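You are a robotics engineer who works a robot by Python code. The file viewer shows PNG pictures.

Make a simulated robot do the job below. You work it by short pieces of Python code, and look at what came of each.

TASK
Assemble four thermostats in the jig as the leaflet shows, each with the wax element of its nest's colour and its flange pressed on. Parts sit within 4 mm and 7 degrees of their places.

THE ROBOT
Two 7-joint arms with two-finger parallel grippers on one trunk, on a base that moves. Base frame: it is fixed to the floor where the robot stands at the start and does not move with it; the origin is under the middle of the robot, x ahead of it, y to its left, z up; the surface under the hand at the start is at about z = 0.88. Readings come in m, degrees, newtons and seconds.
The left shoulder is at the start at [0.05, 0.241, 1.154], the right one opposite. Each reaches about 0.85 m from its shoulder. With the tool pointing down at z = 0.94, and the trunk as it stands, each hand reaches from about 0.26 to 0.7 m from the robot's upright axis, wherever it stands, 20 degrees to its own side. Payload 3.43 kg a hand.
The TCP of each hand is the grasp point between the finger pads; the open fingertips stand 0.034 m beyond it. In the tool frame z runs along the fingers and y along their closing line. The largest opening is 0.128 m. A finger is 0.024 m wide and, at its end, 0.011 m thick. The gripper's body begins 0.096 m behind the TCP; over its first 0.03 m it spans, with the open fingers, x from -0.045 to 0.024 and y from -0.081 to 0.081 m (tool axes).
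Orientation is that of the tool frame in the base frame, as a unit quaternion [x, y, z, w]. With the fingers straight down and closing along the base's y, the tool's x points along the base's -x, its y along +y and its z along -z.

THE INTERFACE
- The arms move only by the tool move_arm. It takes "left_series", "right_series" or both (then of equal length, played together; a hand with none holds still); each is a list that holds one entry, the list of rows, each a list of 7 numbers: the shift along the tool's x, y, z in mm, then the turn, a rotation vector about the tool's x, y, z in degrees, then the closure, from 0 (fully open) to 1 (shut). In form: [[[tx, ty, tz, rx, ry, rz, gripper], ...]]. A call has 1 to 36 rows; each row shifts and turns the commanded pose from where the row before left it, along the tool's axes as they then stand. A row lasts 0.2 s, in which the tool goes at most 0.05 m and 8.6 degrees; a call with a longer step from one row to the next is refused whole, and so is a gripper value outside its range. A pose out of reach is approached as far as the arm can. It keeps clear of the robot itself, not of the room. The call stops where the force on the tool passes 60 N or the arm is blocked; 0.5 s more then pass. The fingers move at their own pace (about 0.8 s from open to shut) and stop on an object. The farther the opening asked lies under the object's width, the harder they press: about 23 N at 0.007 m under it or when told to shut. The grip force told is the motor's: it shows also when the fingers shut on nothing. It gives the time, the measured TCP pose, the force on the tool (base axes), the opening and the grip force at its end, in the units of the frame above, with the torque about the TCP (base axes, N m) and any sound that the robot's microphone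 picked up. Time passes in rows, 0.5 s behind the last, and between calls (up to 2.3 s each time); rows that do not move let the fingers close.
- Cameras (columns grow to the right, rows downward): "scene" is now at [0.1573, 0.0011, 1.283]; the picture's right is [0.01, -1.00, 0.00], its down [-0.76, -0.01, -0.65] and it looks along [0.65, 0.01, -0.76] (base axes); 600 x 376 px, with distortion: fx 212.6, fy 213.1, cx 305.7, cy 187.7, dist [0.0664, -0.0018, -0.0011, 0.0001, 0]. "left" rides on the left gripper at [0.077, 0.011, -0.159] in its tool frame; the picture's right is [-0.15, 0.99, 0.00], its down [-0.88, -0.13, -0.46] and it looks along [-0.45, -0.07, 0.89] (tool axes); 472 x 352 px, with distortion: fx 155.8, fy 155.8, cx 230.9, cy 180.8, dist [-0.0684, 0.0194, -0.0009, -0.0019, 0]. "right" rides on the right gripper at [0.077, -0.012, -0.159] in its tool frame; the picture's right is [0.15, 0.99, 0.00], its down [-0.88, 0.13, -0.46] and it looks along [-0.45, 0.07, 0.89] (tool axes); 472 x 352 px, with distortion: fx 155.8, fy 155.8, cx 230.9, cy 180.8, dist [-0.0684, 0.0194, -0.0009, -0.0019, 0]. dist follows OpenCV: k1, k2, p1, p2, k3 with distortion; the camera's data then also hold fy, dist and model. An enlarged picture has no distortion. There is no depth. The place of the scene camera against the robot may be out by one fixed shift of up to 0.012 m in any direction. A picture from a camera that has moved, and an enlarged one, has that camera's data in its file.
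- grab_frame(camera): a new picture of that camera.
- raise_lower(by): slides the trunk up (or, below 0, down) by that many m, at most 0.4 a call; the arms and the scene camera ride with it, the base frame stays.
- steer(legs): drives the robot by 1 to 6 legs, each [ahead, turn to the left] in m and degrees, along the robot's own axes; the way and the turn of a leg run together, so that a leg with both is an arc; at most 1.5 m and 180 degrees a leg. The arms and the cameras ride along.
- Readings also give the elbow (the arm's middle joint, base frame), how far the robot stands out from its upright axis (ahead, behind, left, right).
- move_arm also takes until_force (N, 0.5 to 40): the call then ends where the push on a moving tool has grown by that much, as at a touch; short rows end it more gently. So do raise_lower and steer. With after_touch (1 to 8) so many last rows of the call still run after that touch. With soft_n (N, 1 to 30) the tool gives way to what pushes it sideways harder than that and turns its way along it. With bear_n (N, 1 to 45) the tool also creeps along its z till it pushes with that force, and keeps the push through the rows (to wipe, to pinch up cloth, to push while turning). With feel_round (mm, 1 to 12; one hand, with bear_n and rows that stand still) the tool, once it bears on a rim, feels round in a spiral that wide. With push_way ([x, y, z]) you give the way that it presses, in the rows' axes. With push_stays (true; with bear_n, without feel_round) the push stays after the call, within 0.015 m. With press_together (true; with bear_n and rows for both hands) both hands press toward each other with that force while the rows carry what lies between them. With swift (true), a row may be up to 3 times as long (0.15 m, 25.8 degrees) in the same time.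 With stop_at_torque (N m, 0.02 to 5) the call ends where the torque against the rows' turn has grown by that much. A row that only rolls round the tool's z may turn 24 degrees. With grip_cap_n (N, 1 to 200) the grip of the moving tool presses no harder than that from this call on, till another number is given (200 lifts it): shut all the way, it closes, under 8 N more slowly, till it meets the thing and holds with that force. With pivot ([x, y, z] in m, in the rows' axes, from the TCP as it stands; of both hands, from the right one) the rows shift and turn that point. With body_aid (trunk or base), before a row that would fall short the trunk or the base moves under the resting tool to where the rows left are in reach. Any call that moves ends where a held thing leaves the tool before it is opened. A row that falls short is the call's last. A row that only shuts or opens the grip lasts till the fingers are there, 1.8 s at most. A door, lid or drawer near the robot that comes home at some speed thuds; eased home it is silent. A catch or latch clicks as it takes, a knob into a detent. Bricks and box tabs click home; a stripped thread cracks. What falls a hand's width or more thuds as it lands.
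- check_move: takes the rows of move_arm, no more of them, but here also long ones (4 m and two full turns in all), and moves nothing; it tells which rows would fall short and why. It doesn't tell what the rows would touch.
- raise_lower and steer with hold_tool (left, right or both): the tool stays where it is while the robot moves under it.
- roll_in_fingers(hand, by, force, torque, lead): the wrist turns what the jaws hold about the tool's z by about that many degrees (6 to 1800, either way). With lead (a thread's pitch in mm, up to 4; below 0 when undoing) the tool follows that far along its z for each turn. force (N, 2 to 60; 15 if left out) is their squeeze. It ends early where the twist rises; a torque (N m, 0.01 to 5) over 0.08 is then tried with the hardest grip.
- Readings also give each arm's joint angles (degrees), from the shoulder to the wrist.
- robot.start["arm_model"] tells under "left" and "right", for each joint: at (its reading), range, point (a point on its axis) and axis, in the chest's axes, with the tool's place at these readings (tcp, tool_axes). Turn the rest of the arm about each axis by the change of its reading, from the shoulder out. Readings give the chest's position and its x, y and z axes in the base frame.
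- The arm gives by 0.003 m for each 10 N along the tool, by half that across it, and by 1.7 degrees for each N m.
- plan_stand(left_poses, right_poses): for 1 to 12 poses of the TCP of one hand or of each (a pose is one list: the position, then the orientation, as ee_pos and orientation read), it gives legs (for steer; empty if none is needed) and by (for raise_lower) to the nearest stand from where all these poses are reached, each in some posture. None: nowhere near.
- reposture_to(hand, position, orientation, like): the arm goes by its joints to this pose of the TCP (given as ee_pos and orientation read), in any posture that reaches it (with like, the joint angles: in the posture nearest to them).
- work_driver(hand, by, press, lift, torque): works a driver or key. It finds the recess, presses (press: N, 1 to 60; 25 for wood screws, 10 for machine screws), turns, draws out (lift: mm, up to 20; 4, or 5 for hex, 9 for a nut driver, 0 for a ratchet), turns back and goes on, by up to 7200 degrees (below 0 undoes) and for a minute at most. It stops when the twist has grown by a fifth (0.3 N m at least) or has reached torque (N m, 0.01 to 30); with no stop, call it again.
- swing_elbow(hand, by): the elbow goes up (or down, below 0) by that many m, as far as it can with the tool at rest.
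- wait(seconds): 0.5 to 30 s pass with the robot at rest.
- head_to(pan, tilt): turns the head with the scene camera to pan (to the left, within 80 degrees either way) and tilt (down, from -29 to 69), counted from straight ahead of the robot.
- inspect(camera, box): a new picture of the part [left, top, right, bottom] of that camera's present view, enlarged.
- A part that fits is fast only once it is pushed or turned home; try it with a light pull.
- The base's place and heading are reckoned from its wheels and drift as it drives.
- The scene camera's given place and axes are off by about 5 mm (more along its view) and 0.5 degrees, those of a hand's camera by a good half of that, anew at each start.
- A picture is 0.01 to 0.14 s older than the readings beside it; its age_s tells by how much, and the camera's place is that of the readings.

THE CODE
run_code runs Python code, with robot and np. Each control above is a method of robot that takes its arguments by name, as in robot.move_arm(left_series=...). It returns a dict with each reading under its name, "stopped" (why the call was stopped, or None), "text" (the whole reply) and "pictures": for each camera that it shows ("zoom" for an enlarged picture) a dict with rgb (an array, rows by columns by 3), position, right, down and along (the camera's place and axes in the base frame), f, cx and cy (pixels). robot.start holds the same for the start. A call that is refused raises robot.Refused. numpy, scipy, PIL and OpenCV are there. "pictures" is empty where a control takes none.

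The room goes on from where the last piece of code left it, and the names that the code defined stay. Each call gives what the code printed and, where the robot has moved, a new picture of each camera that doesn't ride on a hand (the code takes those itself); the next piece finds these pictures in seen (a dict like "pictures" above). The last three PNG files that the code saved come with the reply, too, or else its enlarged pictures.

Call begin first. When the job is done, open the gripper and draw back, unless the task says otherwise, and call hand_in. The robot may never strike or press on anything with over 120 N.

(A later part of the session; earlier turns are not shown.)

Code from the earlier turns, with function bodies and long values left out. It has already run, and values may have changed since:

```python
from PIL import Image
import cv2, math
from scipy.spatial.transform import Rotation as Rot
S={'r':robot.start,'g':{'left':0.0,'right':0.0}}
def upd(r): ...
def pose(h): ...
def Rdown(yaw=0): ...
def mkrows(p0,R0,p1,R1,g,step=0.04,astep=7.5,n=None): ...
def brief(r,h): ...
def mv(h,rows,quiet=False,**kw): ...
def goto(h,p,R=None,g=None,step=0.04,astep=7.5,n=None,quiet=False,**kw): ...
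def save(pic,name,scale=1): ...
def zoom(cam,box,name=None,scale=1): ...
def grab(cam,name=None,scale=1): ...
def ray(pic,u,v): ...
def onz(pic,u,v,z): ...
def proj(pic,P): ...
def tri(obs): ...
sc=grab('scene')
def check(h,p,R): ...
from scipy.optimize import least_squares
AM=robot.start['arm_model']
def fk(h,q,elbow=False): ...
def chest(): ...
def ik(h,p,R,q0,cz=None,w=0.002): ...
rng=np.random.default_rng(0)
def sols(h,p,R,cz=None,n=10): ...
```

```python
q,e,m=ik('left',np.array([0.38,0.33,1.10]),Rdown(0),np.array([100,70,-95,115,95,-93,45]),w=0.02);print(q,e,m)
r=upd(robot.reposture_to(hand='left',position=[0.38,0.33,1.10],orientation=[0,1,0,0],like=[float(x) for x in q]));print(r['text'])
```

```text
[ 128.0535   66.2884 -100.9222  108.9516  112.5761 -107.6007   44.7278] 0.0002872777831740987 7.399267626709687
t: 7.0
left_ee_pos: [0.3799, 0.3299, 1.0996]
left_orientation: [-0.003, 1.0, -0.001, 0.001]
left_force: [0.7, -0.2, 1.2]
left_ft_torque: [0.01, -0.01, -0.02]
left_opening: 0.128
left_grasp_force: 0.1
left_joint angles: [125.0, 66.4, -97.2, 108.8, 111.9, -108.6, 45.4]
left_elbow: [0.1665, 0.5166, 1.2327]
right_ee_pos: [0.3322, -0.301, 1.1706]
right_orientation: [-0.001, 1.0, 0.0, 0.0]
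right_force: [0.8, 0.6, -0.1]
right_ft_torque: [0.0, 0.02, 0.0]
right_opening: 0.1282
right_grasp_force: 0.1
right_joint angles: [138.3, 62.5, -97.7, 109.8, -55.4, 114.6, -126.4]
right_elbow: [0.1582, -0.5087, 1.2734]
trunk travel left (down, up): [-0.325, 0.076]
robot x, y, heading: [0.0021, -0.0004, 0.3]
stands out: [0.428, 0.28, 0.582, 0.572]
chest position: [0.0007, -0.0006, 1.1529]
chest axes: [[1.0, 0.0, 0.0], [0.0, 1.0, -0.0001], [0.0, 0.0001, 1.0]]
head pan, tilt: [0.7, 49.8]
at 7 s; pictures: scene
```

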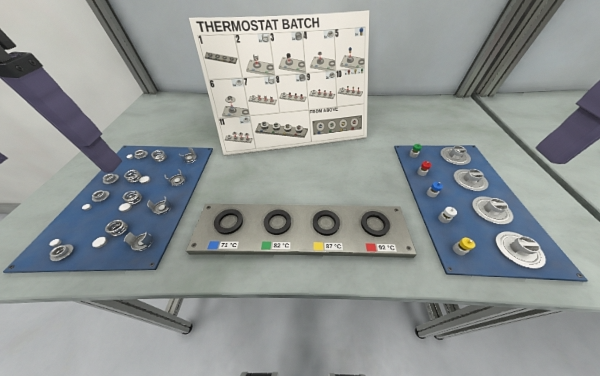

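```python
q,e,m=ik('right',np.array([0.38,-0.33,1.10]),Rdown(0),np.array([120,66,-96,110,110,-105,45]),w=0.02);print(q,e,m)
try:
    r=upd(robot.reposture_to(hand='right',position=[0.38,-0.33,1.10],orientation=[0,1,0,0],like=[float(x) for x in q]));print(r['text'])
except robot.Refused as ex: print('refused',ex)
```

```text
[ 128.056    66.1371 -100.9433  108.9956  112.6587 -107.5043   44.895 ] 0.00028630246289713 7.495713954986442
t: 13.2
left_ee_pos: [0.3798, 0.3299, 1.0995]
left_orientation: [-0.003, 1.0, -0.002, 0.001]
left_force: [0.5, -0.2, 0.9]
left_ft_torque: [-0.01, -0.02, -0.02]
left_opening: 0.128
left_grasp_force: 0.1
left_joint angles: [124.7, 66.6, -97.2, 109.0, 111.7, -108.4, 45.4]
left_elbow: [0.1681, 0.5177, 1.2308]
right_ee_pos: [0.3795, -0.3304, 1.1004]
right_orientation: [-0.003, 1.0, 0.0, 0.002]
right_force: [0.3, 0.3, 0.4]
right_ft_torque: [0.01, 0.03, -0.01]
right_opening: 0.1282
right_grasp_force: 0.0
right_joint angles: [125.0, 66.6, -97.5, 109.2, 111.8, -108.3, 44.9]
right_elbow: [0.1688, -0.5181, 1.2342]
trunk travel left (down, up): [-0.325, 0.076]
robot x, y, heading: [0.0021, -0.0004, 0.3]
stands out: [0.428, 0.28, 0.582, 0.582]
chest position: [-0.0008, 0.0001, 1.1546]
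chest axes: [[1.0, 0.0, 0.0], [0.0, 1.0, 0.0], [0.0, 0.0, 1.0]]
head pan, tilt: [0.7, 49.8]
at 13 s; pictures: scene
```

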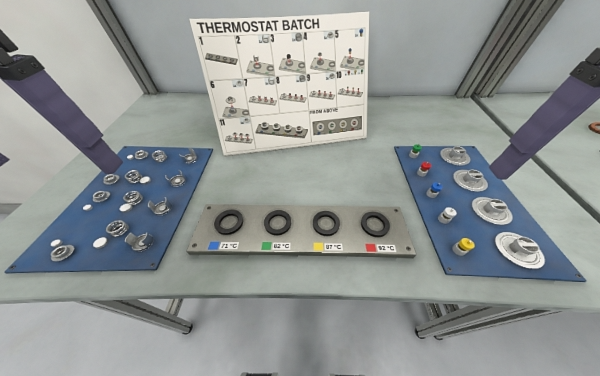

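```python
r=goto('left',[0.38,0.28,1.0],Rdown(0))
pl=grab('left','a.png',2)
def zoomat(cam,P,w=80,name=None,scale=1,base=None):
    if base is None: base=grab(cam)
    u,v=proj(base,P)[0];H,W=base['rgb'].shape[:2]
    h=w*H/W
    l=min(max(0,u-w/2),W-w);t=min(max(0,v-h/2),H-h)
    return zoom(cam,[round(l),round(t),round(l+w),round(t+h)],name,scale)
z=zoomat('left',[0.3507,0.3264,0.895],80,'b.png',2,pl)
print({k:v for k,v in z.items() if k!='rgb'},z['rgb'].shape)
print({k:v for k,v in pl.items() if k!='rgb'})
z=zoomat('left',[0.39,0.17,0.895],120,'c.png',2,pl)
```

```text
left t 14.3 pos [0.3794 0.2813 0.9994] ypr [-0.5 -0.1  0.2] F [0.4, 0.6, 0.5] T [0.01, 0.01, 0.04] open 0.128 grip 0.0 stopped: None
   >> left joints allow a turn about the tool's z of: [220.0, -120.0]
{'position': array([0.2998, 0.2927, 1.1579]), 'right': array([0.1528, 0.9883, 0.0065]), 'down': array([ 0.8788, -0.1389,  0.4565]), 'along': array([ 0.452 , -0.0641, -0.8897]), 'f': 879.0, 'cx': 95.0, 'cy': 456.7, 'age_s': 0.091} (351, 472, 3)
{'position': array([0.2998, 0.2927, 1.1579]), 'right': array([0.1528, 0.9883, 0.0065]), 'down': array([ 0.8788, -0.1389,  0.4565]), 'along': array([ 0.452 , -0.0641, -0.8897]), 'f': 155.8, 'cx': 230.9, 'cy': 180.8, 'fy': 155.8, 'dist': array([-0.0684,  0.0194, -0.0009, -0.0019,  0.    ]), 'model': 'radial', 'age_s': 0.091}
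at 14 s; pictures: scene, a.png, b.png, c.png
```

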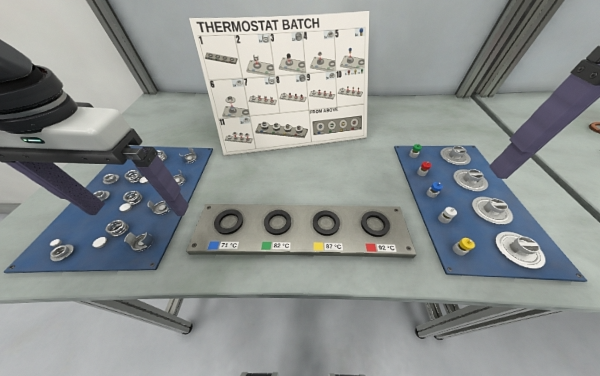

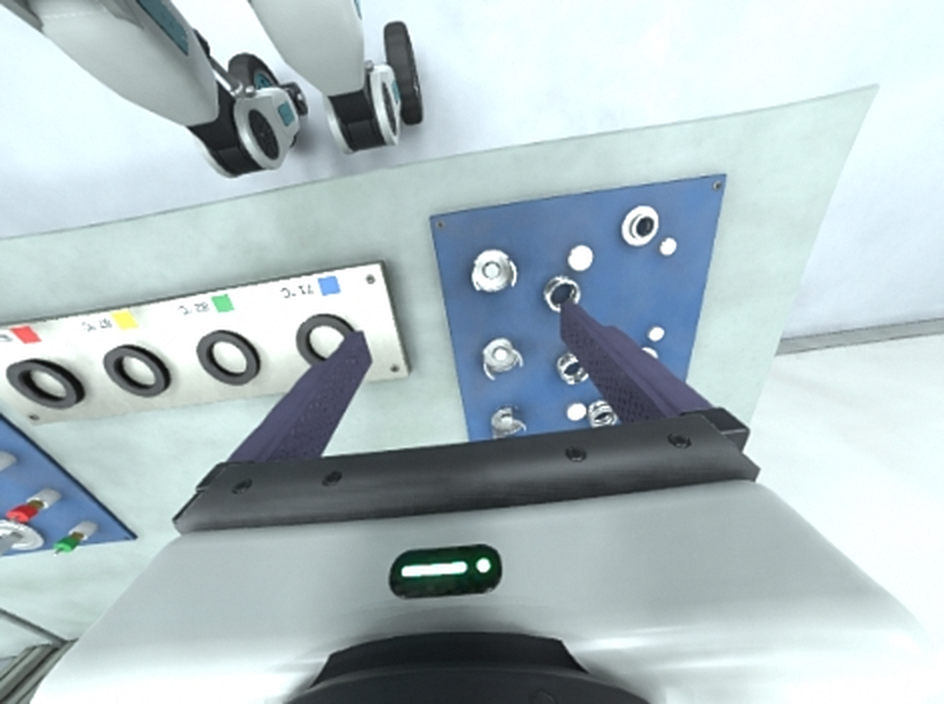

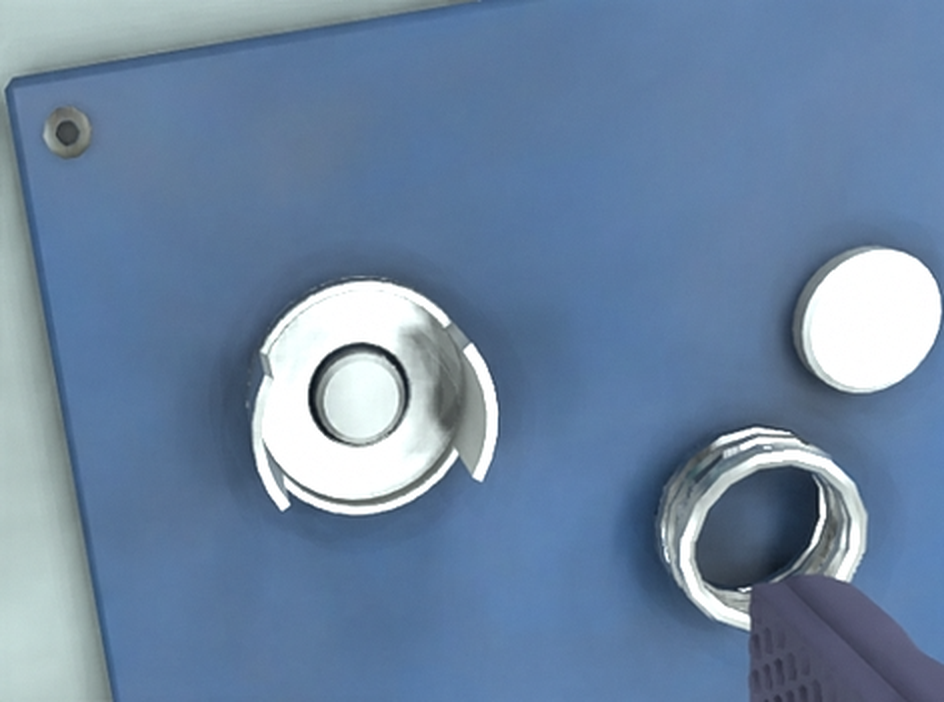

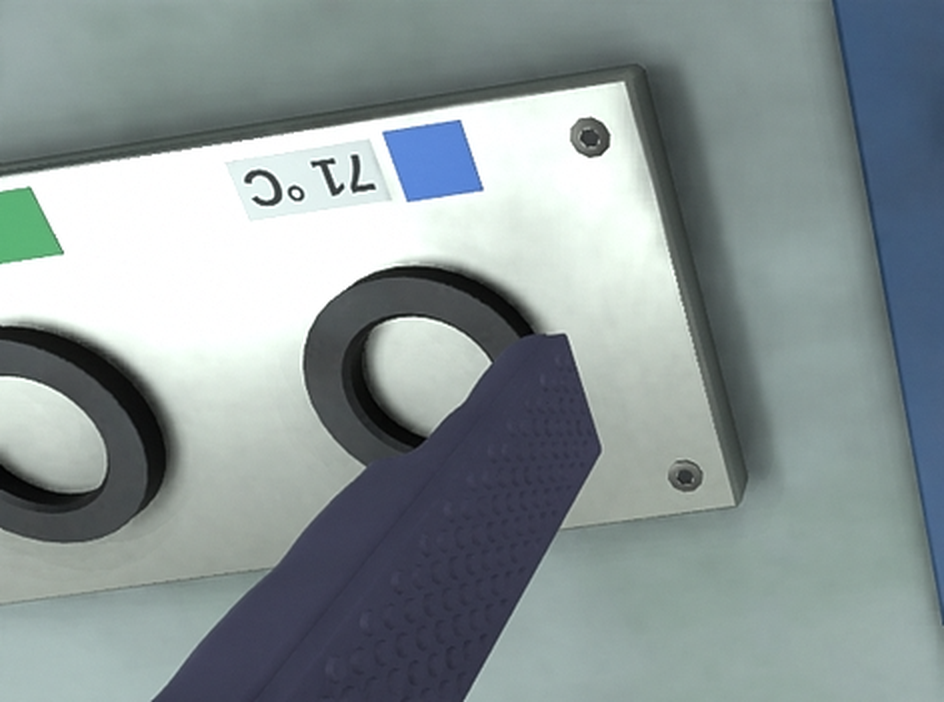

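```python
zb=zoomat('left',[0.3507,0.3264,0.895],80,None,2,pl)
zc=zoomat('left',[0.39,0.17,0.895],120,None,2,pl)
sa=zoom('scene',[80,205,180,268],'a.png',2)
sb=zoom('scene',[175,195,275,258],'b.png',2)
def px(u,v,s=2): return (u+.5)/s-.5,(v+.5)/s-.5
print(onz(zb,*px(67,132),0.885),onz(zc,*px(590,137),0.895),onz(zc,*px(685,475),0.895))
```

```text
[0.3124 0.2748 0.885 ] [0.3441 0.2094 0.895 ] [0.4302 0.2089 0.895 ]
at 14 s; pictures: a.png, b.png
```

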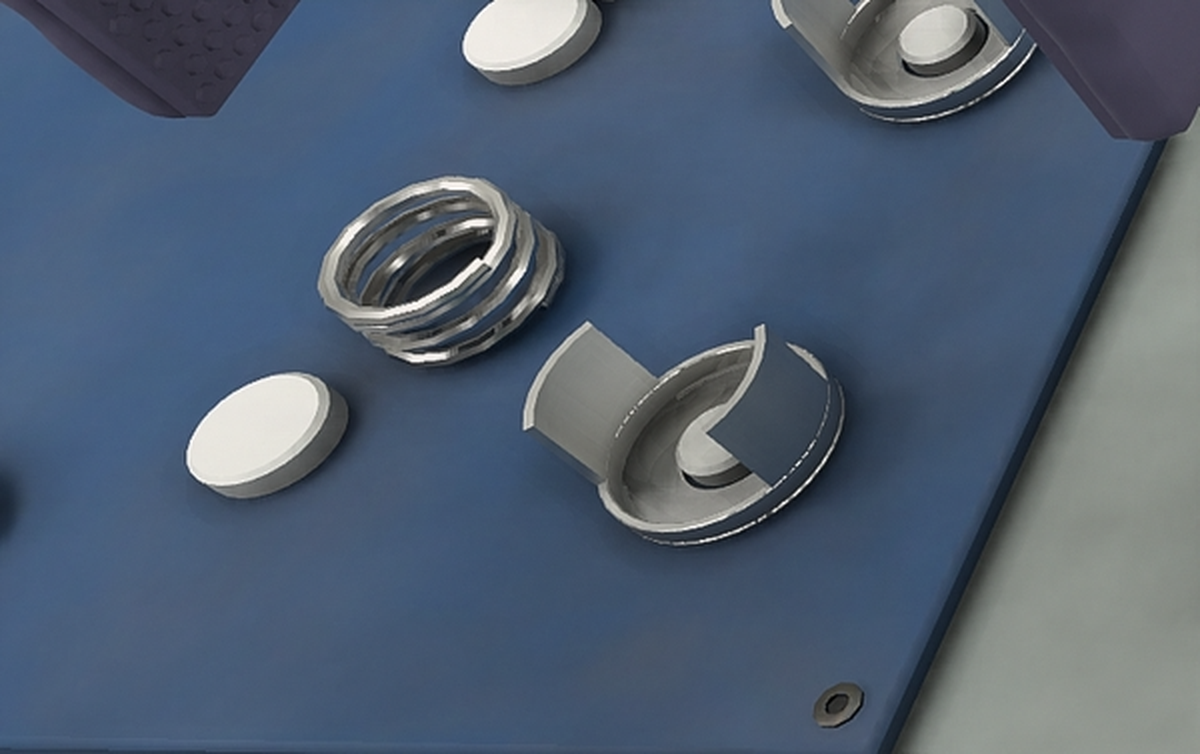

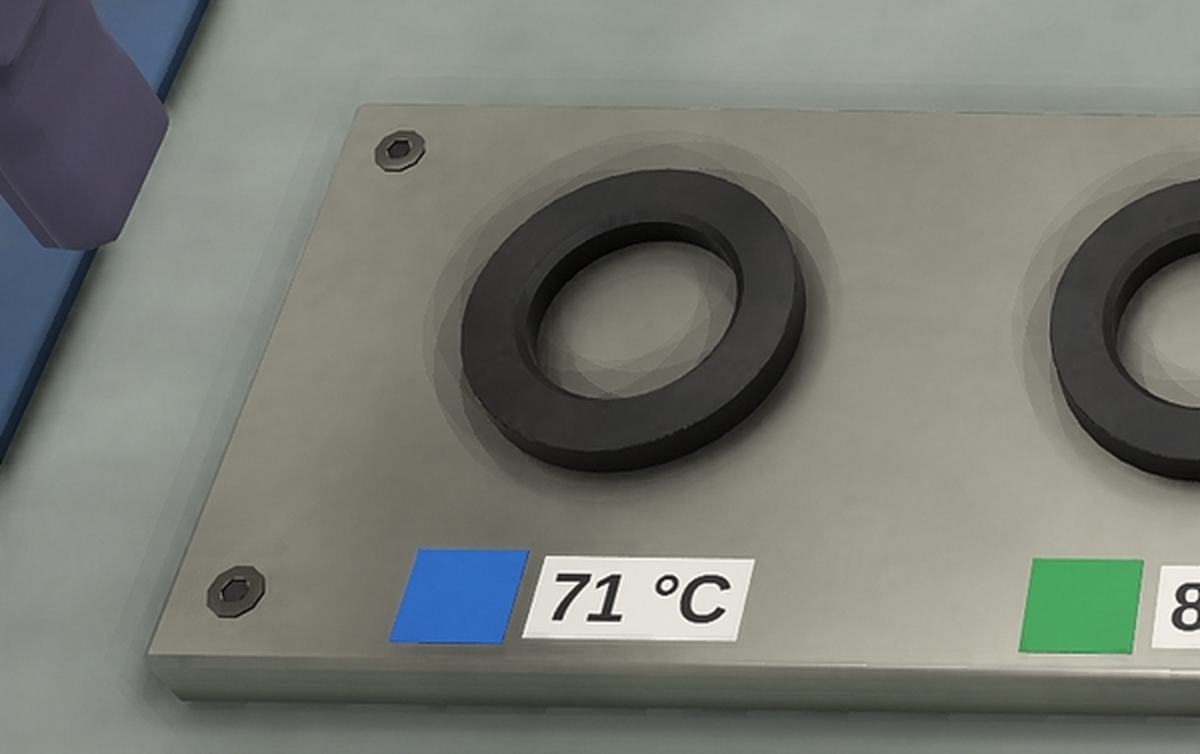

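```python
print(tri([(zb,*px(67,132)),(sa,*px(838,704))]))
print(tri([(zc,*px(590,137)),(sb,*px(236,591))]))
print(tri([(zc,*px(685,475)),(sb,*px(399,150))]))
def ortho(pic,c,half=0.03,res=0.0001,halfy=None):
    # top view on plane z=c[2]; image up = +x, image right = -y
    if halfy is None: halfy=half
    n=int(round(half/res));m=int(round(halfy/res))
    xs=c[0]-np.arange(-n,n+1)*res;ys=c[1]-np.arange(-m,m+1)*res
    X,Y=np.meshgrid(xs,ys,indexing='ij')
    P=np.stack([X,Y,np.full_like(X,c[2])],-1).reshape(-1,3)-np.array(pic['position'])
    zz=P@np.array(pic['along']);a=P@np.array(pic['right'])/zz;b=P@np.array(pic['down'])/zz
    if pic.get('dist') is not None:
        k1,k2,p1,p2,k3=pic['dist'];r2=a*a+b*b;k=1+k1*r2+k2*r2*r2+k3*r2**3
        a,b=a*k+2*p1*a*b+p2*(r2+2*a*a),b*k+p1*(r2+2*b*b)+2*p2*a*b
    u=(a*pic['f']+pic['cx']).reshape(X.shape).astype(np.float32);v=(b*pic.get('fy',pic['f'])+pic['cy']).reshape(X.shape).astype(np.float32)
    return cv2.remap(np.ascontiguousarray(pic['rgb']),u,v,cv2.INTER_CUBIC),xs,ys
def montage(ims,name,cols=4,labels=None):
    h=max(i.shape[0] for i in ims);w=max(i.shape[1] for i in ims);rows=(len(ims)+cols-1)//cols
    M=np.zeros((rows*h,min(cols,len(ims))*w,3),np.uint8)
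    for k,i in enumerate(ims):
        i=np.ascontiguousarray(i).copy()
        if labels: cv2.putText(i,str(labels[k]),(3,14),cv2.FONT_HERSHEY_SIMPLEX,0.45,(255,0,0),1)
        M[(k//cols)*h:(k//cols)*h+i.shape[0],(k%cols)*w:(k%cols)*w+i.shape[1]]=i
    Image.fromarray(M).save(name)
montage([ortho(zb,[0.3124,0.2748,0.885],0.012)[0],ortho(zc,[0.3441,0.2094,0.895],0.012)[0],ortho(zc,[0.4302,0.2089,0.895],0.012)[0],ortho(sa,[0.3124,0.2748,0.885],0.012)[0],ortho(sb,[0.3441,0.2094,0.895],0.012)[0],ortho(sb,[0.4302,0.2089,0.895],0.012)[0]],'a.png',3)
```

```text
(array([0.3084, 0.2768, 0.8914]), array([0.004, 0.004]))
(array([0.3397, 0.2127, 0.9012]), array([0.0035, 0.0035]))
(array([0.4232, 0.2124, 0.9032]), array([0.0026, 0.0026]))
at 14 s; pictures: a.png
```

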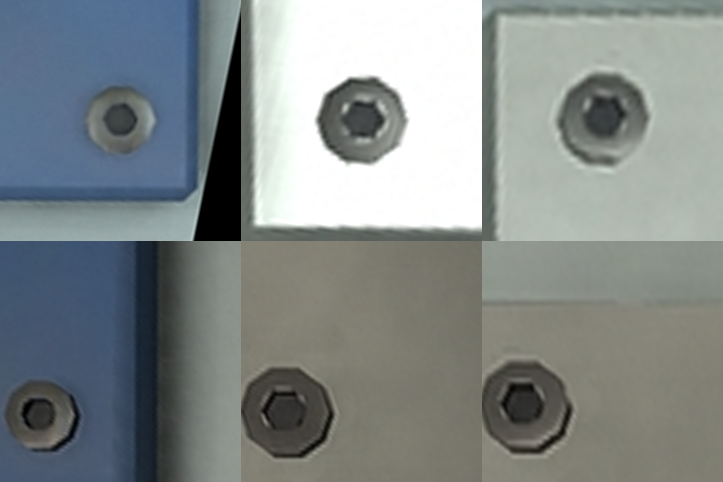

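```python
def find_screw(pic,c,half=0.014,rr=(3.3,4.7)):
    im,xs,ys=ortho(pic,c,half)
    g=cv2.GaussianBlur(im.astype(np.float32).mean(2),(0,0),1.5)
    lg=np.log(g+20)
    gx=cv2.Sobel(lg,cv2.CV_32F,1,0);gy=cv2.Sobel(lg,cv2.CV_32F,0,1)
    k=np.arange(-55,56);KX,KY=np.meshgrid(k,k);KR=np.hypot(KX,KY)+1e-6
    ker=(np.where(KR<14,-1/np.sum(KR<14),0)+np.where((KR>22)&(KR<31),1/np.sum((KR>22)&(KR<31)),0)).astype(np.float32)
    s1=cv2.filter2D(lg,-1,ker,borderType=cv2.BORDER_REPLICATE)
    # orientation-consistent edge energy
    mag=np.hypot(gx,gy)+1e-6;w=np.minimum(mag,np.percentile(mag,92))
    c2=w*(gx*gx-gy*gy)/mag**2;s2=w*2*gx*gy/mag**2
    best=None
    for R in np.arange(rr[0],rr[1],0.1)*10:
        ring=np.exp(-0.5*((KR-R)/1.8)**2);ring/=ring.sum()
        sc=cv2.filter2D(c2,-1,(ring*(KX*KX-KY*KY)/KR**2).astype(np.float32))+cv2.filter2D(s2,-1,(ring*2*KX*KY/KR**2).astype(np.float32))
        sc=sc/w.max()+np.clip(s1,-1,0.4)*1.0
        sc[:45]=-9;sc[-45:]=-9;sc[:,:45]=-9;sc[:,-45:]=-9
        i,j=np.unravel_index(sc.argmax(),sc.shape)
        if best is None or sc[i,j]>best[0]: best=(sc[i,j],i,j,R)
    s,i,j,R=best
    P=np.array([xs[i],ys[j],c[2]])
    im=im.copy();cv2.circle(im,(int(j),int(i)),int(R),(255,0,0),1);cv2.circle(im,(int(j),int(i)),1,(0,255,0),-1)
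    return P,s,im[max(0,i-60):i+61,max(0,j-60):j+61]
SCR={'L1':[0.3124,0.2748,0.887],'J1':[0.3441,0.2094,0.897],'J2':[0.4302,0.2089,0.897]}
OBS=[]
def visible(cam,base,P):
    u,v=proj(base,P)[0];H,W=base['rgb'].shape[:2]
    if (np.array(P)-base['position'])@base['along']<0.05: return False
    if not(15<u<W-15 and 15<v<H-15): return False
    if cam!='scene' and v>215+(0 if True else 0): return False
    return True
def observe(cam,names,half=0.014):
    base=grab(cam);ims=[];lab=[]
    for n in names:
        P=np.array(SCR[n])
        if not visible(cam,base,P): continue
        z=zoomat(cam,P,80 if cam!='scene' else 100,None,1,base)
        Q,s,im=find_screw(z,P,half)
        uv=proj(z,Q)[0]
        o=dict(cam=cam,name=n,pic={k:v for k,v in z.items() if k!='rgb'},uv=uv,s=s,Q=Q,im=im,t=S['r']['t'])
        if cam!='scene': o['pose']=pose(cam)
        OBS.append(o);ims.append(im);lab.append('%d %s %.2f'%(len(OBS)-1,n,s))
        print(len(OBS)-1,cam,n,Q,round(float(s),2))
    return ims,lab
def showobs(i0,name='a.png'):
    montage([o['im'] for o in OBS[i0:]],name,8,['%d %s %.2f'%(i0+k,o['name'],o['s']) for k,o in enumerate(OBS[i0:])])
sc0=robot.start['pictures']['scene']
sc=grab('scene')
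# rough places of other screws, from the scene picture
for n,(u,v,z) in dict(L2=(13,268,.887),L3=(207,149.5,.887),L4=(125,148,.887),J3=(408,247,.897),J4=(395,210,.897),R1=(449,271,.887),R2=(579,275,.887),R3=(400,147,.887),R4=(472,148,.887)).items():
    SCR[n]=list(onz(sc,u,v,z)+np.array([0.005,-0.007,0]));print(n,np.array(SCR[n]))
observe('left',['L1','L2','J1','J2','J3'])
showobs(0)
```

```text
L2 [0.3105 0.4969 0.887 ]
L3 [0.6342 0.2784 0.887 ]
L4 [0.6327 0.4961 0.887 ]
J3 [ 0.3442 -0.1974  0.897 ]
J4 [ 0.4281 -0.1954  0.897 ]
R1 [ 0.306  -0.2596  0.887 ]
R2 [ 0.3095 -0.4656  0.887 ]
R3 [ 0.6522 -0.269   0.887 ]
R4 [ 0.6458 -0.4594  0.887 ]
0 left L1 [0.3123 0.2749 0.887 ] 1.02
1 left L2 [0.3139 0.4983 0.887 ] 1.2
2 left J1 [0.3438 0.21   0.897 ] 1.28
3 left J2 [0.4293 0.2096 0.897 ] 1.25
at 14 s; pictures: a.png
```

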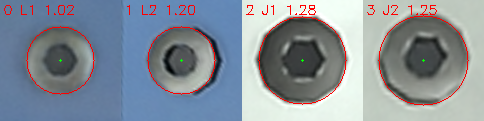

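```python
i0=len(OBS)
for p,yaw in [([0.38,0.25,0.99],-45),([0.38,0.25,0.99],-90),([0.38,0.25,1.06],-90),([0.38,0.25,0.99],45),([0.38,0.25,0.99],90),([0.38,0.25,0.99],170)]:
    if yaw==45: goto('left',[0.38,0.25,1.03],Rdown(-20),quiet=True)
    r=goto('left',p,Rdown(yaw))
    print(r['left_joint angles'])
    if r['stopped']: break
    observe('left',['L1','L2','J1','J2'])
showobs(i0)
```

```text
left t 16.0 pos [0.3808 0.2488 0.9906] ypr [-45.    0.4  -0. ] F [0.4, 0.6, 0.0] T [0.01, 0.02, 0.02] open 0.128 grip 0.1 stopped: None
   >> left joints allow a turn about the tool's z of: [180.0, -160.0]
[111.6, 59.3, -100.9, 120.1, 103.6, -91.7, 15.0]
4 left L1 [0.3141 0.2735 0.887 ] 0.94
5 left J1 [0.3457 0.2088 0.897 ] 1.29
6 left J2 [0.4311 0.208  0.897 ] 1.25
left t 17.5 pos [0.381  0.2499 0.9902] ypr [-89.9  -0.3  -0.2] F [-0.5, 0.0, 0.1] T [0.0, -0.03, -0.02] open 0.128 grip 0.0 stopped: None
   >> left joints allow a turn about the tool's z of: [140.0, -200.0]
[108.3, 60.2, -97.4, 120.4, 102.3, -92.6, -29.9]
7 left L1 [0.3138 0.2737 0.887 ] 0.97
8 left J1 [0.3452 0.2085 0.897 ] 1.28
9 left J2 [0.4311 0.2075 0.897 ] 1.29
left t 18.4 pos [0.3784 0.2514 1.0626] ypr [-90.2   0.1  -0.1] F [0.3, -0.3, 0.2] T [0.02, -0.01, -0.02] open 0.128 grip 0.0 stopped: None
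   >> left joints allow a turn about the tool's z of: [140.0, -210.0]
[117.4, 57.8, -94.2, 115.6, 111.5, -100.9, -30.9]
10 left L1 [0.3149 0.2751 0.887 ] 0.9
11 left J1 [0.3467 0.2102 0.897 ] 1.3
12 left J2 [0.4324 0.2099 0.897 ] 1.3
left t 23.2 pos [0.3819 0.2491 0.9896] ypr [44.8  0.   0. ] F [0.5, 0.0, -0.9] T [-0.04, -0.01, 0.02] open 0.128 grip 0.1 stopped: None
   >> left joints allow a turn about the tool's z of: [270.0, -70.0]
[117.6, 58.7, -108.7, 120.3, 104.6, -87.6, 103.7]
13 left L1 [0.3133 0.2729 0.887 ] 0.96
14 left L2 [0.308  0.4982 0.887 ] 0.24
15 left J1 [0.3448 0.208  0.897 ] 0.91
16 left J2 [0.4304 0.2074 0.897 ] 1.25
left t 25.2 pos [0.3781 0.2508 0.9909] ypr [89.8 -0.2  0.2] F [0.1, -0.2, 0.5] T [-0.01, 0.0, 0.0] open 0.128 grip 0.0 stopped: None
   >> left joints allow a turn about the tool's z of: [320.0, -20.0]
[121.7, 58.3, -112.0, 120.3, 106.6, -87.0, 148.2]
17 left L1 [0.3134 0.274  0.887 ] 0.92
18 left J1 [0.3452 0.2093 0.897 ] 1.2
19 left J2 [0.4309 0.2087 0.897 ] 1.26
left t 26.8 pos [0.379  0.2503 0.9892] ypr [123.4  -0.3   0.2] F [0.6, 0.1, -0.5] T [-0.06, 0.0, 0.01] open 0.128 grip 0.0 stopped: None
   >> left hand out of reach, approached as far as the arm can: row 5 (row 5: joint 3, 7 at its end (1 is at the shoulder); short by 0.001 m and 3.0 degrees) | left joints allow a turn about the tool's z of: [350.0, 0.0]
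[147.4, 44.4, -146.0, 120.0, 120.5, -66.6, 172.8]
20 left L1 [0.315  0.2726 0.887 ] 0.97
21 left J1 [0.3465 0.208  0.897 ] 0.97
22 left J2 [0.4321 0.2075 0.897 ] 1.28
at 27 s; pictures: scene, a.png
```

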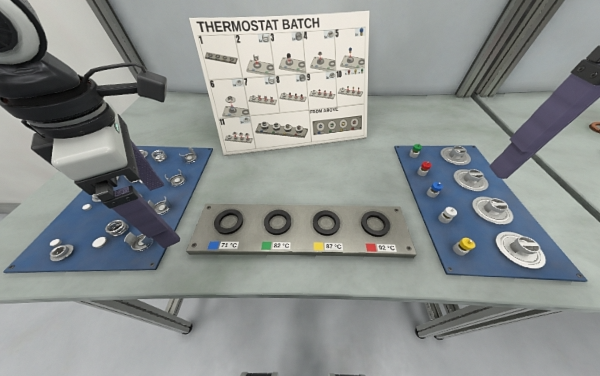

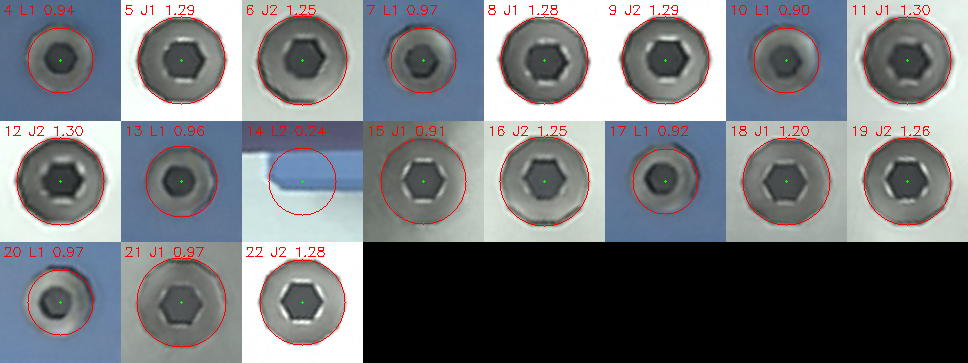

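```python
OBS[14]['bad']=True
r=goto('left',[0.38,0.26,0.99],Rdown(0))
print(r['left_joint angles'],r['left_elbow'])
i0=len(OBS)
for k in range(8):
    d=[0,0,0] if k<2 else ([10,0,0] if k%2==0 else [-10,0,0])
    r=mv('left',[d+[0,0,0,0]],quiet=True)
    print(r['left_ee_pos'],r['left_orientation'],r['chest position'])
    observe('left',['L1','J1'])
```

```text
left t 30.5 pos [0.3814 0.2612 0.9893] ypr [-0.1 -0.1 -0.3] F [-0.2, 0.9, -0.9] T [0.0, 0.0, 0.02] open 0.128 grip 0.1 stopped: None
   >> left joints allow a turn about the tool's z of: [230.0, -120.0]
[125.5, 59.4, -117.5, 120.1, 107.0, -84.5, 55.5] [0.1961, 0.5007, 1.2455]
[0.3816, 0.261, 0.9893] [0.001, 1.0, -0.003, 0.001] [0.0, -0.001, 1.1543]
23 left L1 [0.3124 0.2739 0.887 ] 0.94
24 left J1 [0.3441 0.2086 0.897 ] 1.23
[0.3815, 0.261, 0.9893] [0.0, 1.0, -0.004, 0.002] [0.0, -0.001, 1.1543]
25 left L1 [0.3125 0.274  0.887 ] 0.96
26 left J1 [0.3441 0.2086 0.897 ] 1.24
[0.3716, 0.2609, 0.9899] [0.0, 1.0, -0.004, 0.003] [0.0001, -0.001, 1.1543]
27 left L1 [0.3136 0.2748 0.887 ] 0.93
28 left J1 [0.3449 0.21   0.897 ] 1.21
[0.3816, 0.2602, 0.9891] [0.0, 1.0, -0.004, 0.001] [-0.0001, -0.001, 1.1543]
29 left L1 [0.3129 0.2745 0.887 ] 0.95
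30 left J1 [0.3443 0.2094 0.897 ] 1.23
[0.3706, 0.26, 0.9886] [0.0, 1.0, -0.004, 0.002] [0.0001, -0.001, 1.1543]
31 left L1 [0.3145 0.2741 0.887 ] 0.97
32 left J1 [0.3459 0.2088 0.897 ] 1.2
[0.3822, 0.2593, 0.9908] [0.0, 1.0, -0.004, 0.001] [0.0001, -0.001, 1.1543]
33 left L1 [0.3143 0.2737 0.887 ] 0.98
34 left J1 [0.3458 0.2089 0.897 ] 1.24
[0.373, 0.259, 0.9904] [-0.001, 1.0, -0.004, 0.002] [-0.0003, 0.0004, 1.1554]
35 left L1 [0.3138 0.2745 0.887 ] 1.0
36 left J1 [0.3451 0.2097 0.897 ] 1.18
[0.3826, 0.2611, 0.9894] [0.0, 1.0, -0.004, 0.001] [-0.0005, 0.0003, 1.1554]
37 left L1 [0.3128 0.2738 0.887 ] 0.95
38 left J1 [0.3443 0.2089 0.897 ] 1.23
at 35 s; pictures: scene, 110_zoom.png, 113_zoom.png, 114_zoom.png
```

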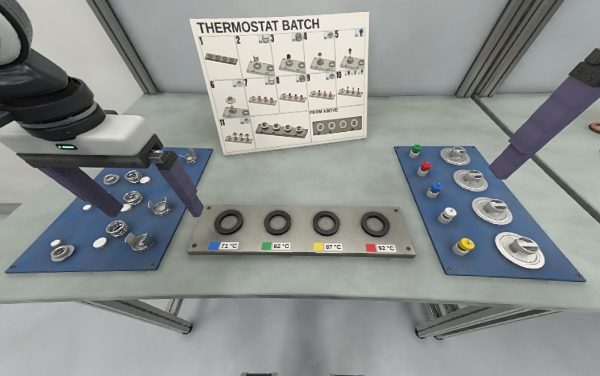

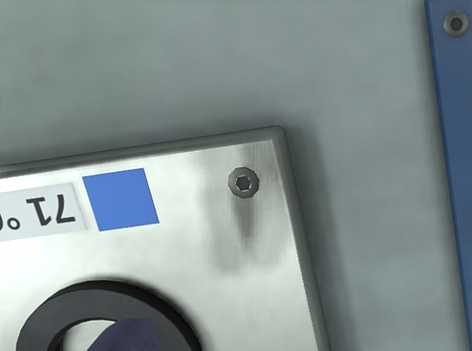

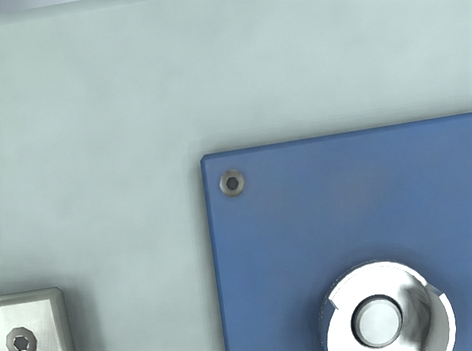

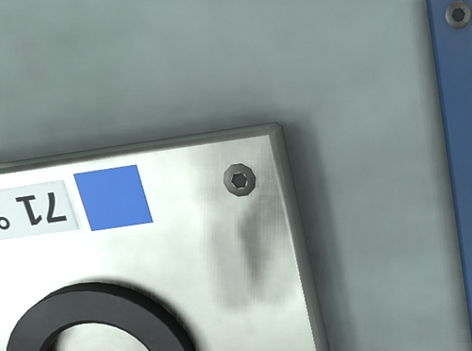

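```python
for o in OBS[23:]:
    p=o['pic'];a=(o['uv'][0]-p['cx'])/p['f'];b=(o['uv'][1]-p['cy'])/p['f']
    if o['name']=='J1':
        P,R=o['pose']
        M=np.array([p['right'],p['down'],p['along']])
        print(o['name'],round(a*245,2),round(b*245,2),'cam in tool',R.inv().apply(p['position']-P)*1000, np.round(R.inv().apply(p['along']),4),p['position'])
```

```text
J1 -55.29 -69.87 cam in tool [  78.7009   10.2798 -160.5227] [-0.4499 -0.0647  0.8907] [0.3026 0.2724 1.1496]
J1 -55.2 -69.97 cam in tool [  78.258     9.916  -160.6988] [-0.448  -0.0631  0.8917] [0.3026 0.2722 1.1496]
J1 -52.84 -60.95 cam in tool [  76.4509   11.1346 -158.4557] [-0.4477 -0.0644  0.8918] [0.2942 0.2733 1.1478]
J1 -54.52 -70.72 cam in tool [  77.9824   10.6294 -158.9464] [-0.4513 -0.0644  0.89  ] [0.3033 0.2721 1.1478]
J1 -52.41 -61.22 cam in tool [  74.3596   10.6192 -160.2888] [-0.4483 -0.0649  0.8915] [0.2956 0.2719 1.1485]
J1 -54.67 -71.24 cam in tool [  75.9856   11.0422 -157.3457] [-0.449  -0.064   0.8912] [0.3059 0.2716 1.1479]
J1 -52.57 -61.96 cam in tool [  76.6433   12.3923 -157.9115] [-0.4478 -0.065   0.8917] [0.2957 0.2725 1.1479]
J1 -55.39 -71.49 cam in tool [  77.3816   10.2262 -159.342 ] [-0.4484 -0.0654  0.8914] [0.3049 0.2726 1.1485]
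at 35 s; pictures: none, as the robot has not moved
```

```python
i0=len(OBS)
PICS={}
def snap(cam,key,P,w=80,name=None,scale=2):
    z=zoomat(cam,P,w,name,scale);z['t']=S['r']['t'];z['cam']=cam
    PICS.setdefault(key,[]).append(z);return z
PART=dict(f1=[.355,.32,.895],f2=[.437,.318,.895],f3=[.515,.315,.895],f4=[.598,.316,.895],
 s1=[.381,.375,.895],s2=[.45,.375,.895],s3=[.52,.40,.895],s4=[.602,.397,.895],
 d1=[.337,.444,.895],d2=[.46,.455,.895],d3=[.52,.455,.895],d4=[.605,.444,.895])
for p,yaw in [([0.42,0.39,0.99],0),([0.50,0.39,0.99],0),([0.56,0.39,0.99],0),([0.52,0.39,0.99],-90),([0.42,0.39,0.99],-90)]:
    r=goto('left',p,Rdown(yaw))
    print(r['left_joint angles'])
    if r['stopped']: break
    observe('left',['L1','L2','L3','L4','J1','J2'])
    b=grab('left');b['t']=S['r']['t'];b['cam']='left';PICS.setdefault('full',[]).append(b)
    for c in [[.36,.38,.89],[.44,.38,.89],[.52,.38,.89],[.60,.38,.89]]:
        if visible('left',b,c): snap('left','mat',c,150)
showobs(i0)
save(PICS['full'][1],'b.png',2)
```

```text
left t 36.1 pos [0.4199 0.3899 0.9919] ypr [0.  0.2 0.1] F [0.3, -1.1, 0.5] T [0.02, 0.0, -0.01] open 0.128 grip 0.1 stopped: None
   >> left joints allow a turn about the tool's z of: [200.0, -140.0]
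[126.1, 70.4, -120.2, 104.4, 102.1, -91.3, 31.0]
39 left L1 [0.3125 0.2744 0.887 ] 1.15
40 left L2 [0.3143 0.4984 0.887 ] 1.08
41 left J1 [0.3441 0.2092 0.897 ] 1.26
42 left J2 [0.4299 0.2087 0.897 ] 1.27
left t 37.2 pos [0.4995 0.3906 0.9903] ypr [0.  0.1 0.2] F [-0.3, -0.7, 1.0] T [0.03, 0.0, -0.03] open 0.128 grip 0.0 stopped: None
   >> left joints allow a turn about the tool's z of: [190.0, -150.0]
[119.2, 56.4, -119.7, 84.2, 106.0, -87.1, 23.2]
43 left L1 [0.3119 0.2751 0.887 ] 1.16
44 left L4 [0.6384 0.4978 0.887 ] 1.21
45 left J1 [0.3436 0.2096 0.897 ] 1.22
46 left J2 [0.43   0.2093 0.897 ] 1.26
left t 38.1 pos [0.5603 0.3906 0.989 ] ypr [ 0.  -0.1 -0.1] F [-0.5, -0.1, 0.5] T [0.01, 0.0, 0.01] open 0.128 grip 0.0 stopped: None
   >> left joints allow a turn about the tool's z of: [190.0, -160.0]
[112.2, 45.8, -116.6, 65.2, 108.2, -87.2, 15.3]
47 left L3 [0.6358 0.2733 0.887 ] 1.2
48 left L4 [0.6235 0.4893 0.887 ] 0.32
49 left J2 [0.43   0.2102 0.897 ] 1.27
left t 41.0 pos [0.5195 0.3877 0.9907] ypr [-90.2  -0.1   0.1] F [-0.1, -0.8, 0.0] T [0.01, -0.01, -0.05] open 0.128 grip 0.1 stopped: None
   >> left joints allow a turn about the tool's z of: [100.0, -240.0]
[113.7, 54.2, -113.0, 78.8, 103.9, -89.2, -68.3]
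50 left L2 [0.3155 0.502  0.887 ] 1.08
51 left L3 [0.6362 0.2729 0.887 ] 1.12
52 left L4 [0.6398 0.4968 0.887 ] 1.17
left t 42.0 pos [0.4225 0.3911 0.9896] ypr [-89.8  -0.    0.5] F [0.1, -1.3, -0.5] T [0.01, 0.1, -0.01] open 0.128 grip 0.2 stopped: None
   >> left joints allow a turn about the tool's z of: [110.0, -230.0]
[119.4, 71.7, -112.8, 104.4, 99.7, -92.6, -58.7]
53 left L1 [0.3131 0.2742 0.887 ] 1.13
54 left L2 [0.3149 0.4981 0.887 ] 1.1
55 left L3 [0.6294 0.2863 0.887 ] 0.32
56 left L4 [0.6372 0.4951 0.887 ] 1.26
at 42 s; pictures: scene, a.png, b.png
```

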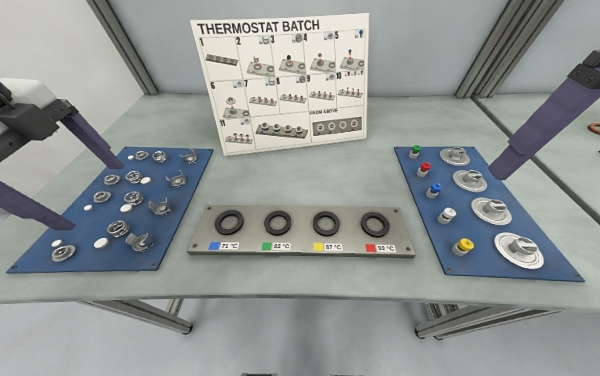

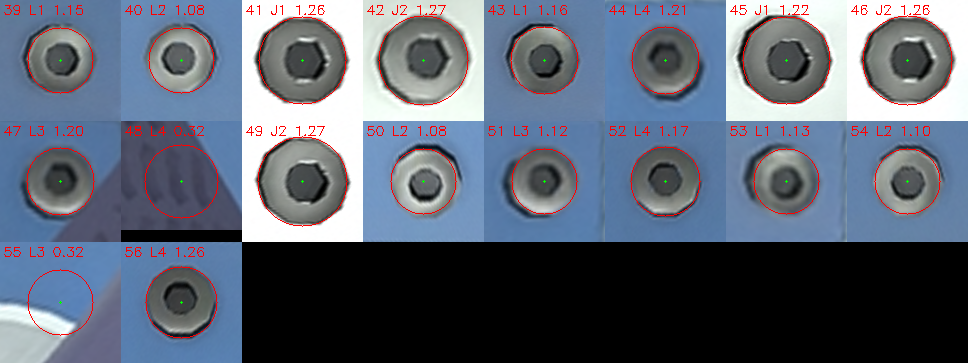

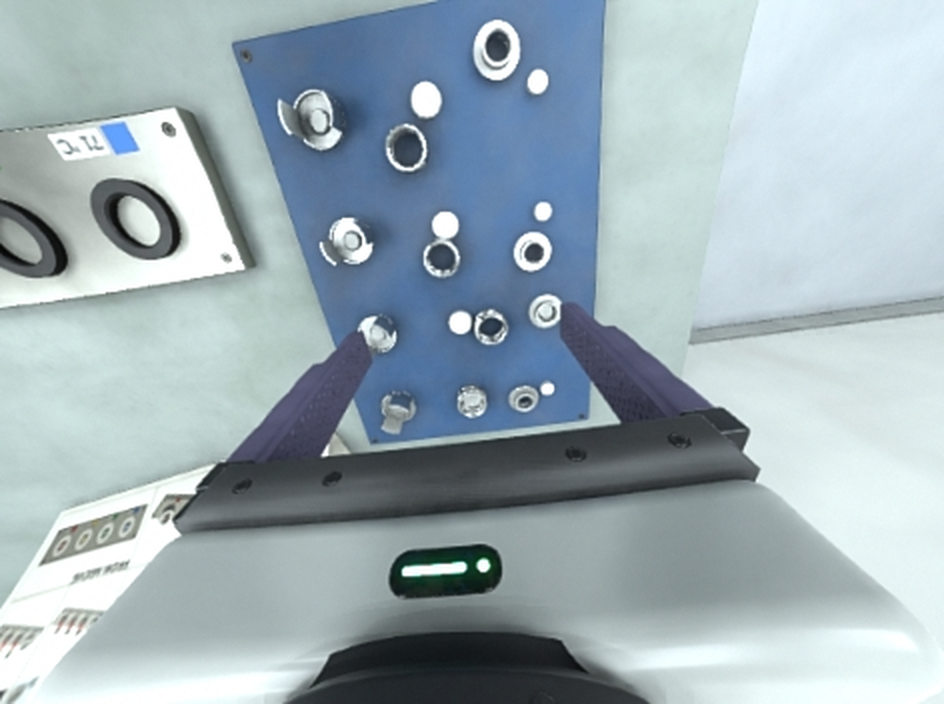

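```python
i0=len(OBS)
NEST=[[.395,.158,.9],[.395,.058,.9],[.395,-.044,.9],[.395,-.146,.9]]
for p,yaw in [([0.39,0.16,0.99],-90),([0.39,0.0,0.99],-90),([0.39,-0.145,0.99],-90),([0.39,-0.145,0.99],0),([0.42,0.0,1.02],0),([0.39,0.12,0.99],0)]:
    r=goto('left',p,Rdown(yaw))
    print(r['left_joint angles'],r['left_elbow'])
    if r['stopped']: break
    observe('left',['L1','J1','J2','J3','J4','R1'])
    b=grab('left');b['t']=S['r']['t'];b['cam']='left';PICS.setdefault('full',[]).append(b)
    for k,c in enumerate(NEST):
        if visible('left',b,c) and abs(c[1]-p[1])<0.12: snap('left','n%d'%(k+1),c,80)
showobs(i0)
```

```text
left t 43.7 pos [0.3867 0.1579 0.9901] ypr [-89.8  -0.1  -0.2] F [-0.7, 0.1, -0.3] T [-0.01, -0.04, 0.0] open 0.128 grip 0.1 stopped: None
   >> left joints allow a turn about the tool's z of: [150.0, -210.0]
[117.8, 41.4, -108.4, 116.7, 109.0, -81.8, -19.4] [0.2691, 0.4326, 1.2646]
57 left L1 [0.3155 0.2733 0.887 ] 0.98
58 left J1 [0.3473 0.2077 0.897 ] 1.04
59 left J2 [0.4332 0.2071 0.897 ] 1.27
left t 45.0 pos [0.3898 0.0035 0.9891] ypr [-90.    0.4  -0.2] F [1.1, -0.4, 0.4] T [-0.03, 0.01, -0.01] open 0.128 grip 0.1 stopped: None
   >> left joints allow a turn about the tool's z of: [160.0, -210.0]
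[114.2, 13.1, -103.9, 100.1, 112.5, -79.1, -8.2] [0.3309, 0.2905, 1.2764]
left t 46.3 pos [ 0.3893 -0.1453  0.991 ] ypr [-90.2   0.    0.2] F [-0.9, -0.5, 1.4] T [-0.03, 0.0, -0.01] open 0.128 grip 0.1 stopped: None
   >> left joints allow a turn about the tool's z of: [160.0, -60.0]
[111.3, -14.2, -100.6, 70.7, 114.9, -82.8, -8.9] [0.3274, 0.1462, 1.2559]
60 left J3 [ 0.3466 -0.1954  0.897 ] 1.29
61 left J4 [ 0.4326 -0.1961  0.897 ] 1.3
62 left R1 [ 0.3138 -0.2606  0.887 ] 1.12
left t 49.2 pos [ 0.3906 -0.1477  0.9886] ypr [ 0.2 -0.1 -0.2] F [-0.1, -0.2, 0.1] T [-0.01, 0.01, -0.02] open 0.128 grip 0.0 stopped: None
   >> left joints allow a turn about the tool's z of: [250.0, -10.0]
[117.4, -15.5, -107.9, 71.1, 123.8, -76.6, 78.7] [0.3143, 0.1377, 1.2802]
63 left J2 [0.43   0.2082 0.897 ] 1.2
64 left J3 [ 0.3441 -0.1966  0.897 ] 1.0
65 left J4 [ 0.4298 -0.1965  0.897 ] 1.24
66 left R1 [ 0.3123 -0.2619  0.887 ] 1.1
left t 50.4 pos [0.4201 0.0001 1.0224] ypr [-0.5 -0.  -0.1] F [-0.4, -0.8, -0.1] T [0.04, 0.02, 0.01] open 0.128 grip 0.0 stopped: None
   >> left joints allow a turn about the tool's z of: [250.0, -120.0]
[121.1, 10.5, -108.6, 91.8, 120.9, -78.3, 72.7] [0.313, 0.2792, 1.307]
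67 left L1 [0.3152 0.2751 0.887 ] 1.19
68 left J1 [0.3466 0.2094 0.897 ] 1.25
69 left J2 [0.4324 0.2084 0.897 ] 1.26
70 left J3 [ 0.3433 -0.1962  0.897 ] 1.21
71 left J4 [ 0.429  -0.1964  0.897 ] 1.29
72 left R1 [ 0.3109 -0.2608  0.887 ] 1.15
left t 51.6 pos [0.3903 0.1195 0.9891] ypr [ 0.  -0.1 -0.1] F [-0.7, 0.0, -0.1] T [0.04, -0.01, -0.03] open 0.128 grip 0.1 stopped: None
   >> left joints allow a turn about the tool's z of: [250.0, -120.0]
[123.5, 32.5, -115.2, 113.7, 114.0, -74.3, 71.8] [0.2816, 0.3897, 1.2983]
73 left L1 [0.3141 0.2736 0.887 ] 1.11
74 left J1 [0.3456 0.208  0.897 ] 1.29
75 left J2 [0.4271 0.2034 0.897 ] 0.35
76 left J3 [ 0.3428 -0.1965  0.897 ] 1.27
77 left J4 [ 0.4283 -0.1966  0.897 ] 1.27
at 52 s; pictures: scene, a.png
```

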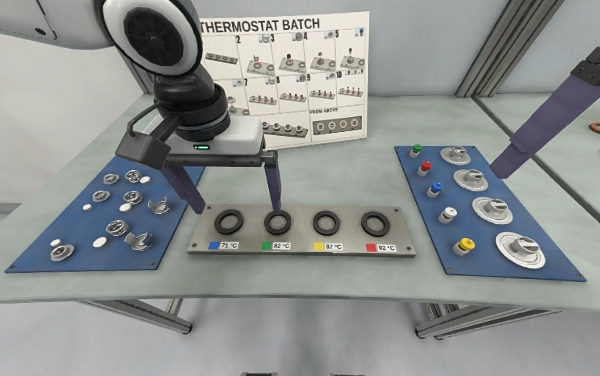

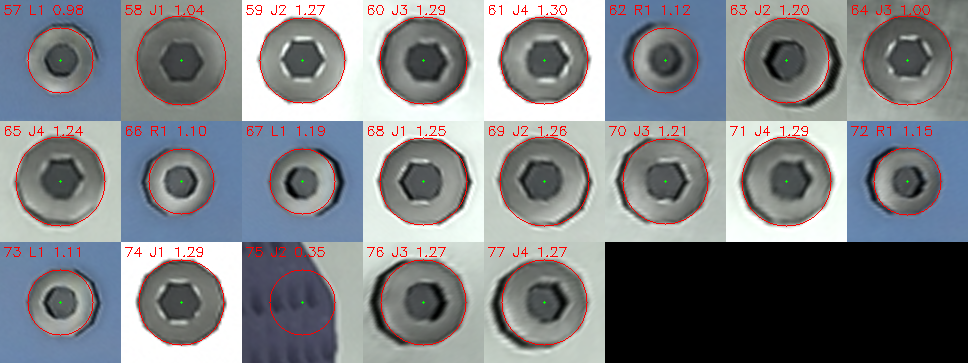

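```python
goto('left',[0.36,0.42,1.05],Rdown(0))
i0=len(OBS)
SCR['R1']=[0.3125,-0.261,0.887];SCR['J3']=[0.344,-0.196,0.897];SCR['J4']=[0.430,-0.196,0.897];SCR['L3']=[0.636,0.273,0.887];SCR['L4']=[0.638,0.497,0.887];SCR['L2']=[0.314,0.498,0.887]
for p,yaw in [([0.40,-0.33,1.01],0),([0.38,-0.24,1.01],-60),([0.38,-0.24,1.01],-100),([0.38,-0.24,1.07],-20),([0.38,-0.24,1.01],45),([0.38,-0.24,1.01],90)]:
    r=goto('right',p,Rdown(yaw))
    print(r['right_joint angles'],r['right_elbow'])
    if r['stopped']: break
    observe('right',['R1','R2','J3','J4'])
    b=grab('right');b['t']=S['r']['t'];b['cam']='right';PICS.setdefault('full',[]).append(b)
    for c in [[.35,-.35,.89],[.44,-.35,.89]]:
        if visible('right',b,c): snap('right','rmat',c,120)
showobs(i0)
save(PICS['rmat'][0],'b.png',2)
```

```text
left t 53.7 pos [0.3599 0.4226 1.0517] ypr [ 0.2  0.2 -0.1] F [0.0, 0.1, -0.1] T [-0.01, 0.02, 0.0] open 0.128 grip 0.0 stopped: None
   >> left joints allow a turn about the tool's z of: [200.0, -140.0]
right t 54.8 pos [ 0.4011 -0.3269  1.0089] ypr [ 0.3  0.5 -0.3] F [-0.1, -0.5, -0.5] T [0.01, -0.01, -0.01] open 0.1282 grip 0.1 stopped: None
   >> right joints allow a turn about the tool's z of: [130.0, -210.0]
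[113.9, 67.8, -101.3, 112.3, 102.4, -97.2, 44.0] [0.1732, -0.5218, 1.2081]
78 right R1 [ 0.3142 -0.2649  0.887 ] 1.0
79 right R2 [ 0.315  -0.4664  0.887 ] 1.0
80 right J3 [ 0.3459 -0.2012  0.897 ] 1.36
81 right J4 [ 0.4297 -0.201   0.897 ] 0.71
right t 56.9 pos [ 0.3792 -0.2435  1.0116] ypr [-60.1  -0.2   0.1] F [-0.3, 0.5, -0.1] T [-0.02, 0.03, -0.03] open 0.1282 grip 0.0 stopped: None
   >> right joints allow a turn about the tool's z of: [50.0, -290.0]
[119.2, 57.8, -105.2, 119.6, 107.7, -90.9, 119.9] [0.2097, -0.492, 1.2346]
82 right R1 [ 0.3128 -0.261   0.887 ] 0.83
83 right R2 [ 0.3152 -0.4599  0.887 ] 0.46
84 right J3 [ 0.344  -0.1976  0.897 ] 1.32
85 right J4 [ 0.428  -0.1973  0.897 ] 1.28
right t 58.7 pos [ 0.3804 -0.2394  1.0101] ypr [-99.8   0.2  -0. ] F [0.5, -0.8, 0.3] T [0.0, 0.0, -0.01] open 0.1282 grip 0.0 stopped: None
   >> right joints allow a turn about the tool's z of: [10.0, -330.0]
[119.9, 56.9, -107.1, 119.5, 108.0, -89.3, 160.0] [0.2119, -0.4919, 1.2442]
86 right R1 [ 0.3141 -0.2614  0.887 ] 0.78
87 right J3 [ 0.3457 -0.1974  0.897 ] 1.17
88 right J4 [ 0.4301 -0.1971  0.897 ] 1.35
right t 61.4 pos [ 0.3801 -0.2385  1.0673] ypr [-19.8   0.1   0.5] F [0.1, -0.8, 0.1] T [0.01, -0.01, -0.03] open 0.1282 grip 0.0 stopped: None
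   >> right joints allow a turn about the tool's z of: [90.0, -250.0]
[119.6, 55.8, -96.4, 114.9, 112.9, -99.1, 79.8] [0.2154, -0.4871, 1.2489]
89 right R1 [ 0.312  -0.2628  0.887 ] 0.8
90 right R2 [ 0.3125 -0.4649  0.887 ] 1.08
91 right J3 [ 0.3433 -0.1989  0.897 ] 1.32
92 right J4 [ 0.4274 -0.1987  0.897 ] 1.3
right t 63.6 pos [ 0.379  -0.2419  1.0104] ypr [44.9  0.5 -0.4] F [-0.2, -0.2, 0.6] T [0.04, 0.01, 0.01] open 0.1282 grip 0.1 stopped: None
   >> right joints allow a turn about the tool's z of: [160.0, -190.0]
[109.0, 57.9, -94.0, 119.5, 104.5, -96.1, 17.1] [0.2216, -0.4908, 1.211]
93 right R1 [ 0.3149 -0.2644  0.887 ] 0.84
94 right J3 [ 0.3462 -0.2005  0.897 ] 1.36
95 right J4 [ 0.4305 -0.2005  0.897 ] 1.34
right t 65.4 pos [ 0.3819 -0.2396  1.0105] ypr [89.7 -0.2  0.2] F [-0.2, -0.5, 0.4] T [0.05, -0.04, 0.01] open 0.1282 grip 0.1 stopped: None
   >> right joints allow a turn about the tool's z of: [200.0, -140.0]
[106.8, 57.9, -91.4, 119.0, 104.4, -96.7, -27.9] [0.224, -0.4894, 1.2064]
96 right R1 [ 0.3143 -0.2638  0.887 ] 0.87
97 right J3 [ 0.3459 -0.2001  0.897 ] 1.36
98 right J4 [ 0.4304 -0.1996  0.897 ] 1.36
at 65 s; pictures: scene, a.png, b.png
```

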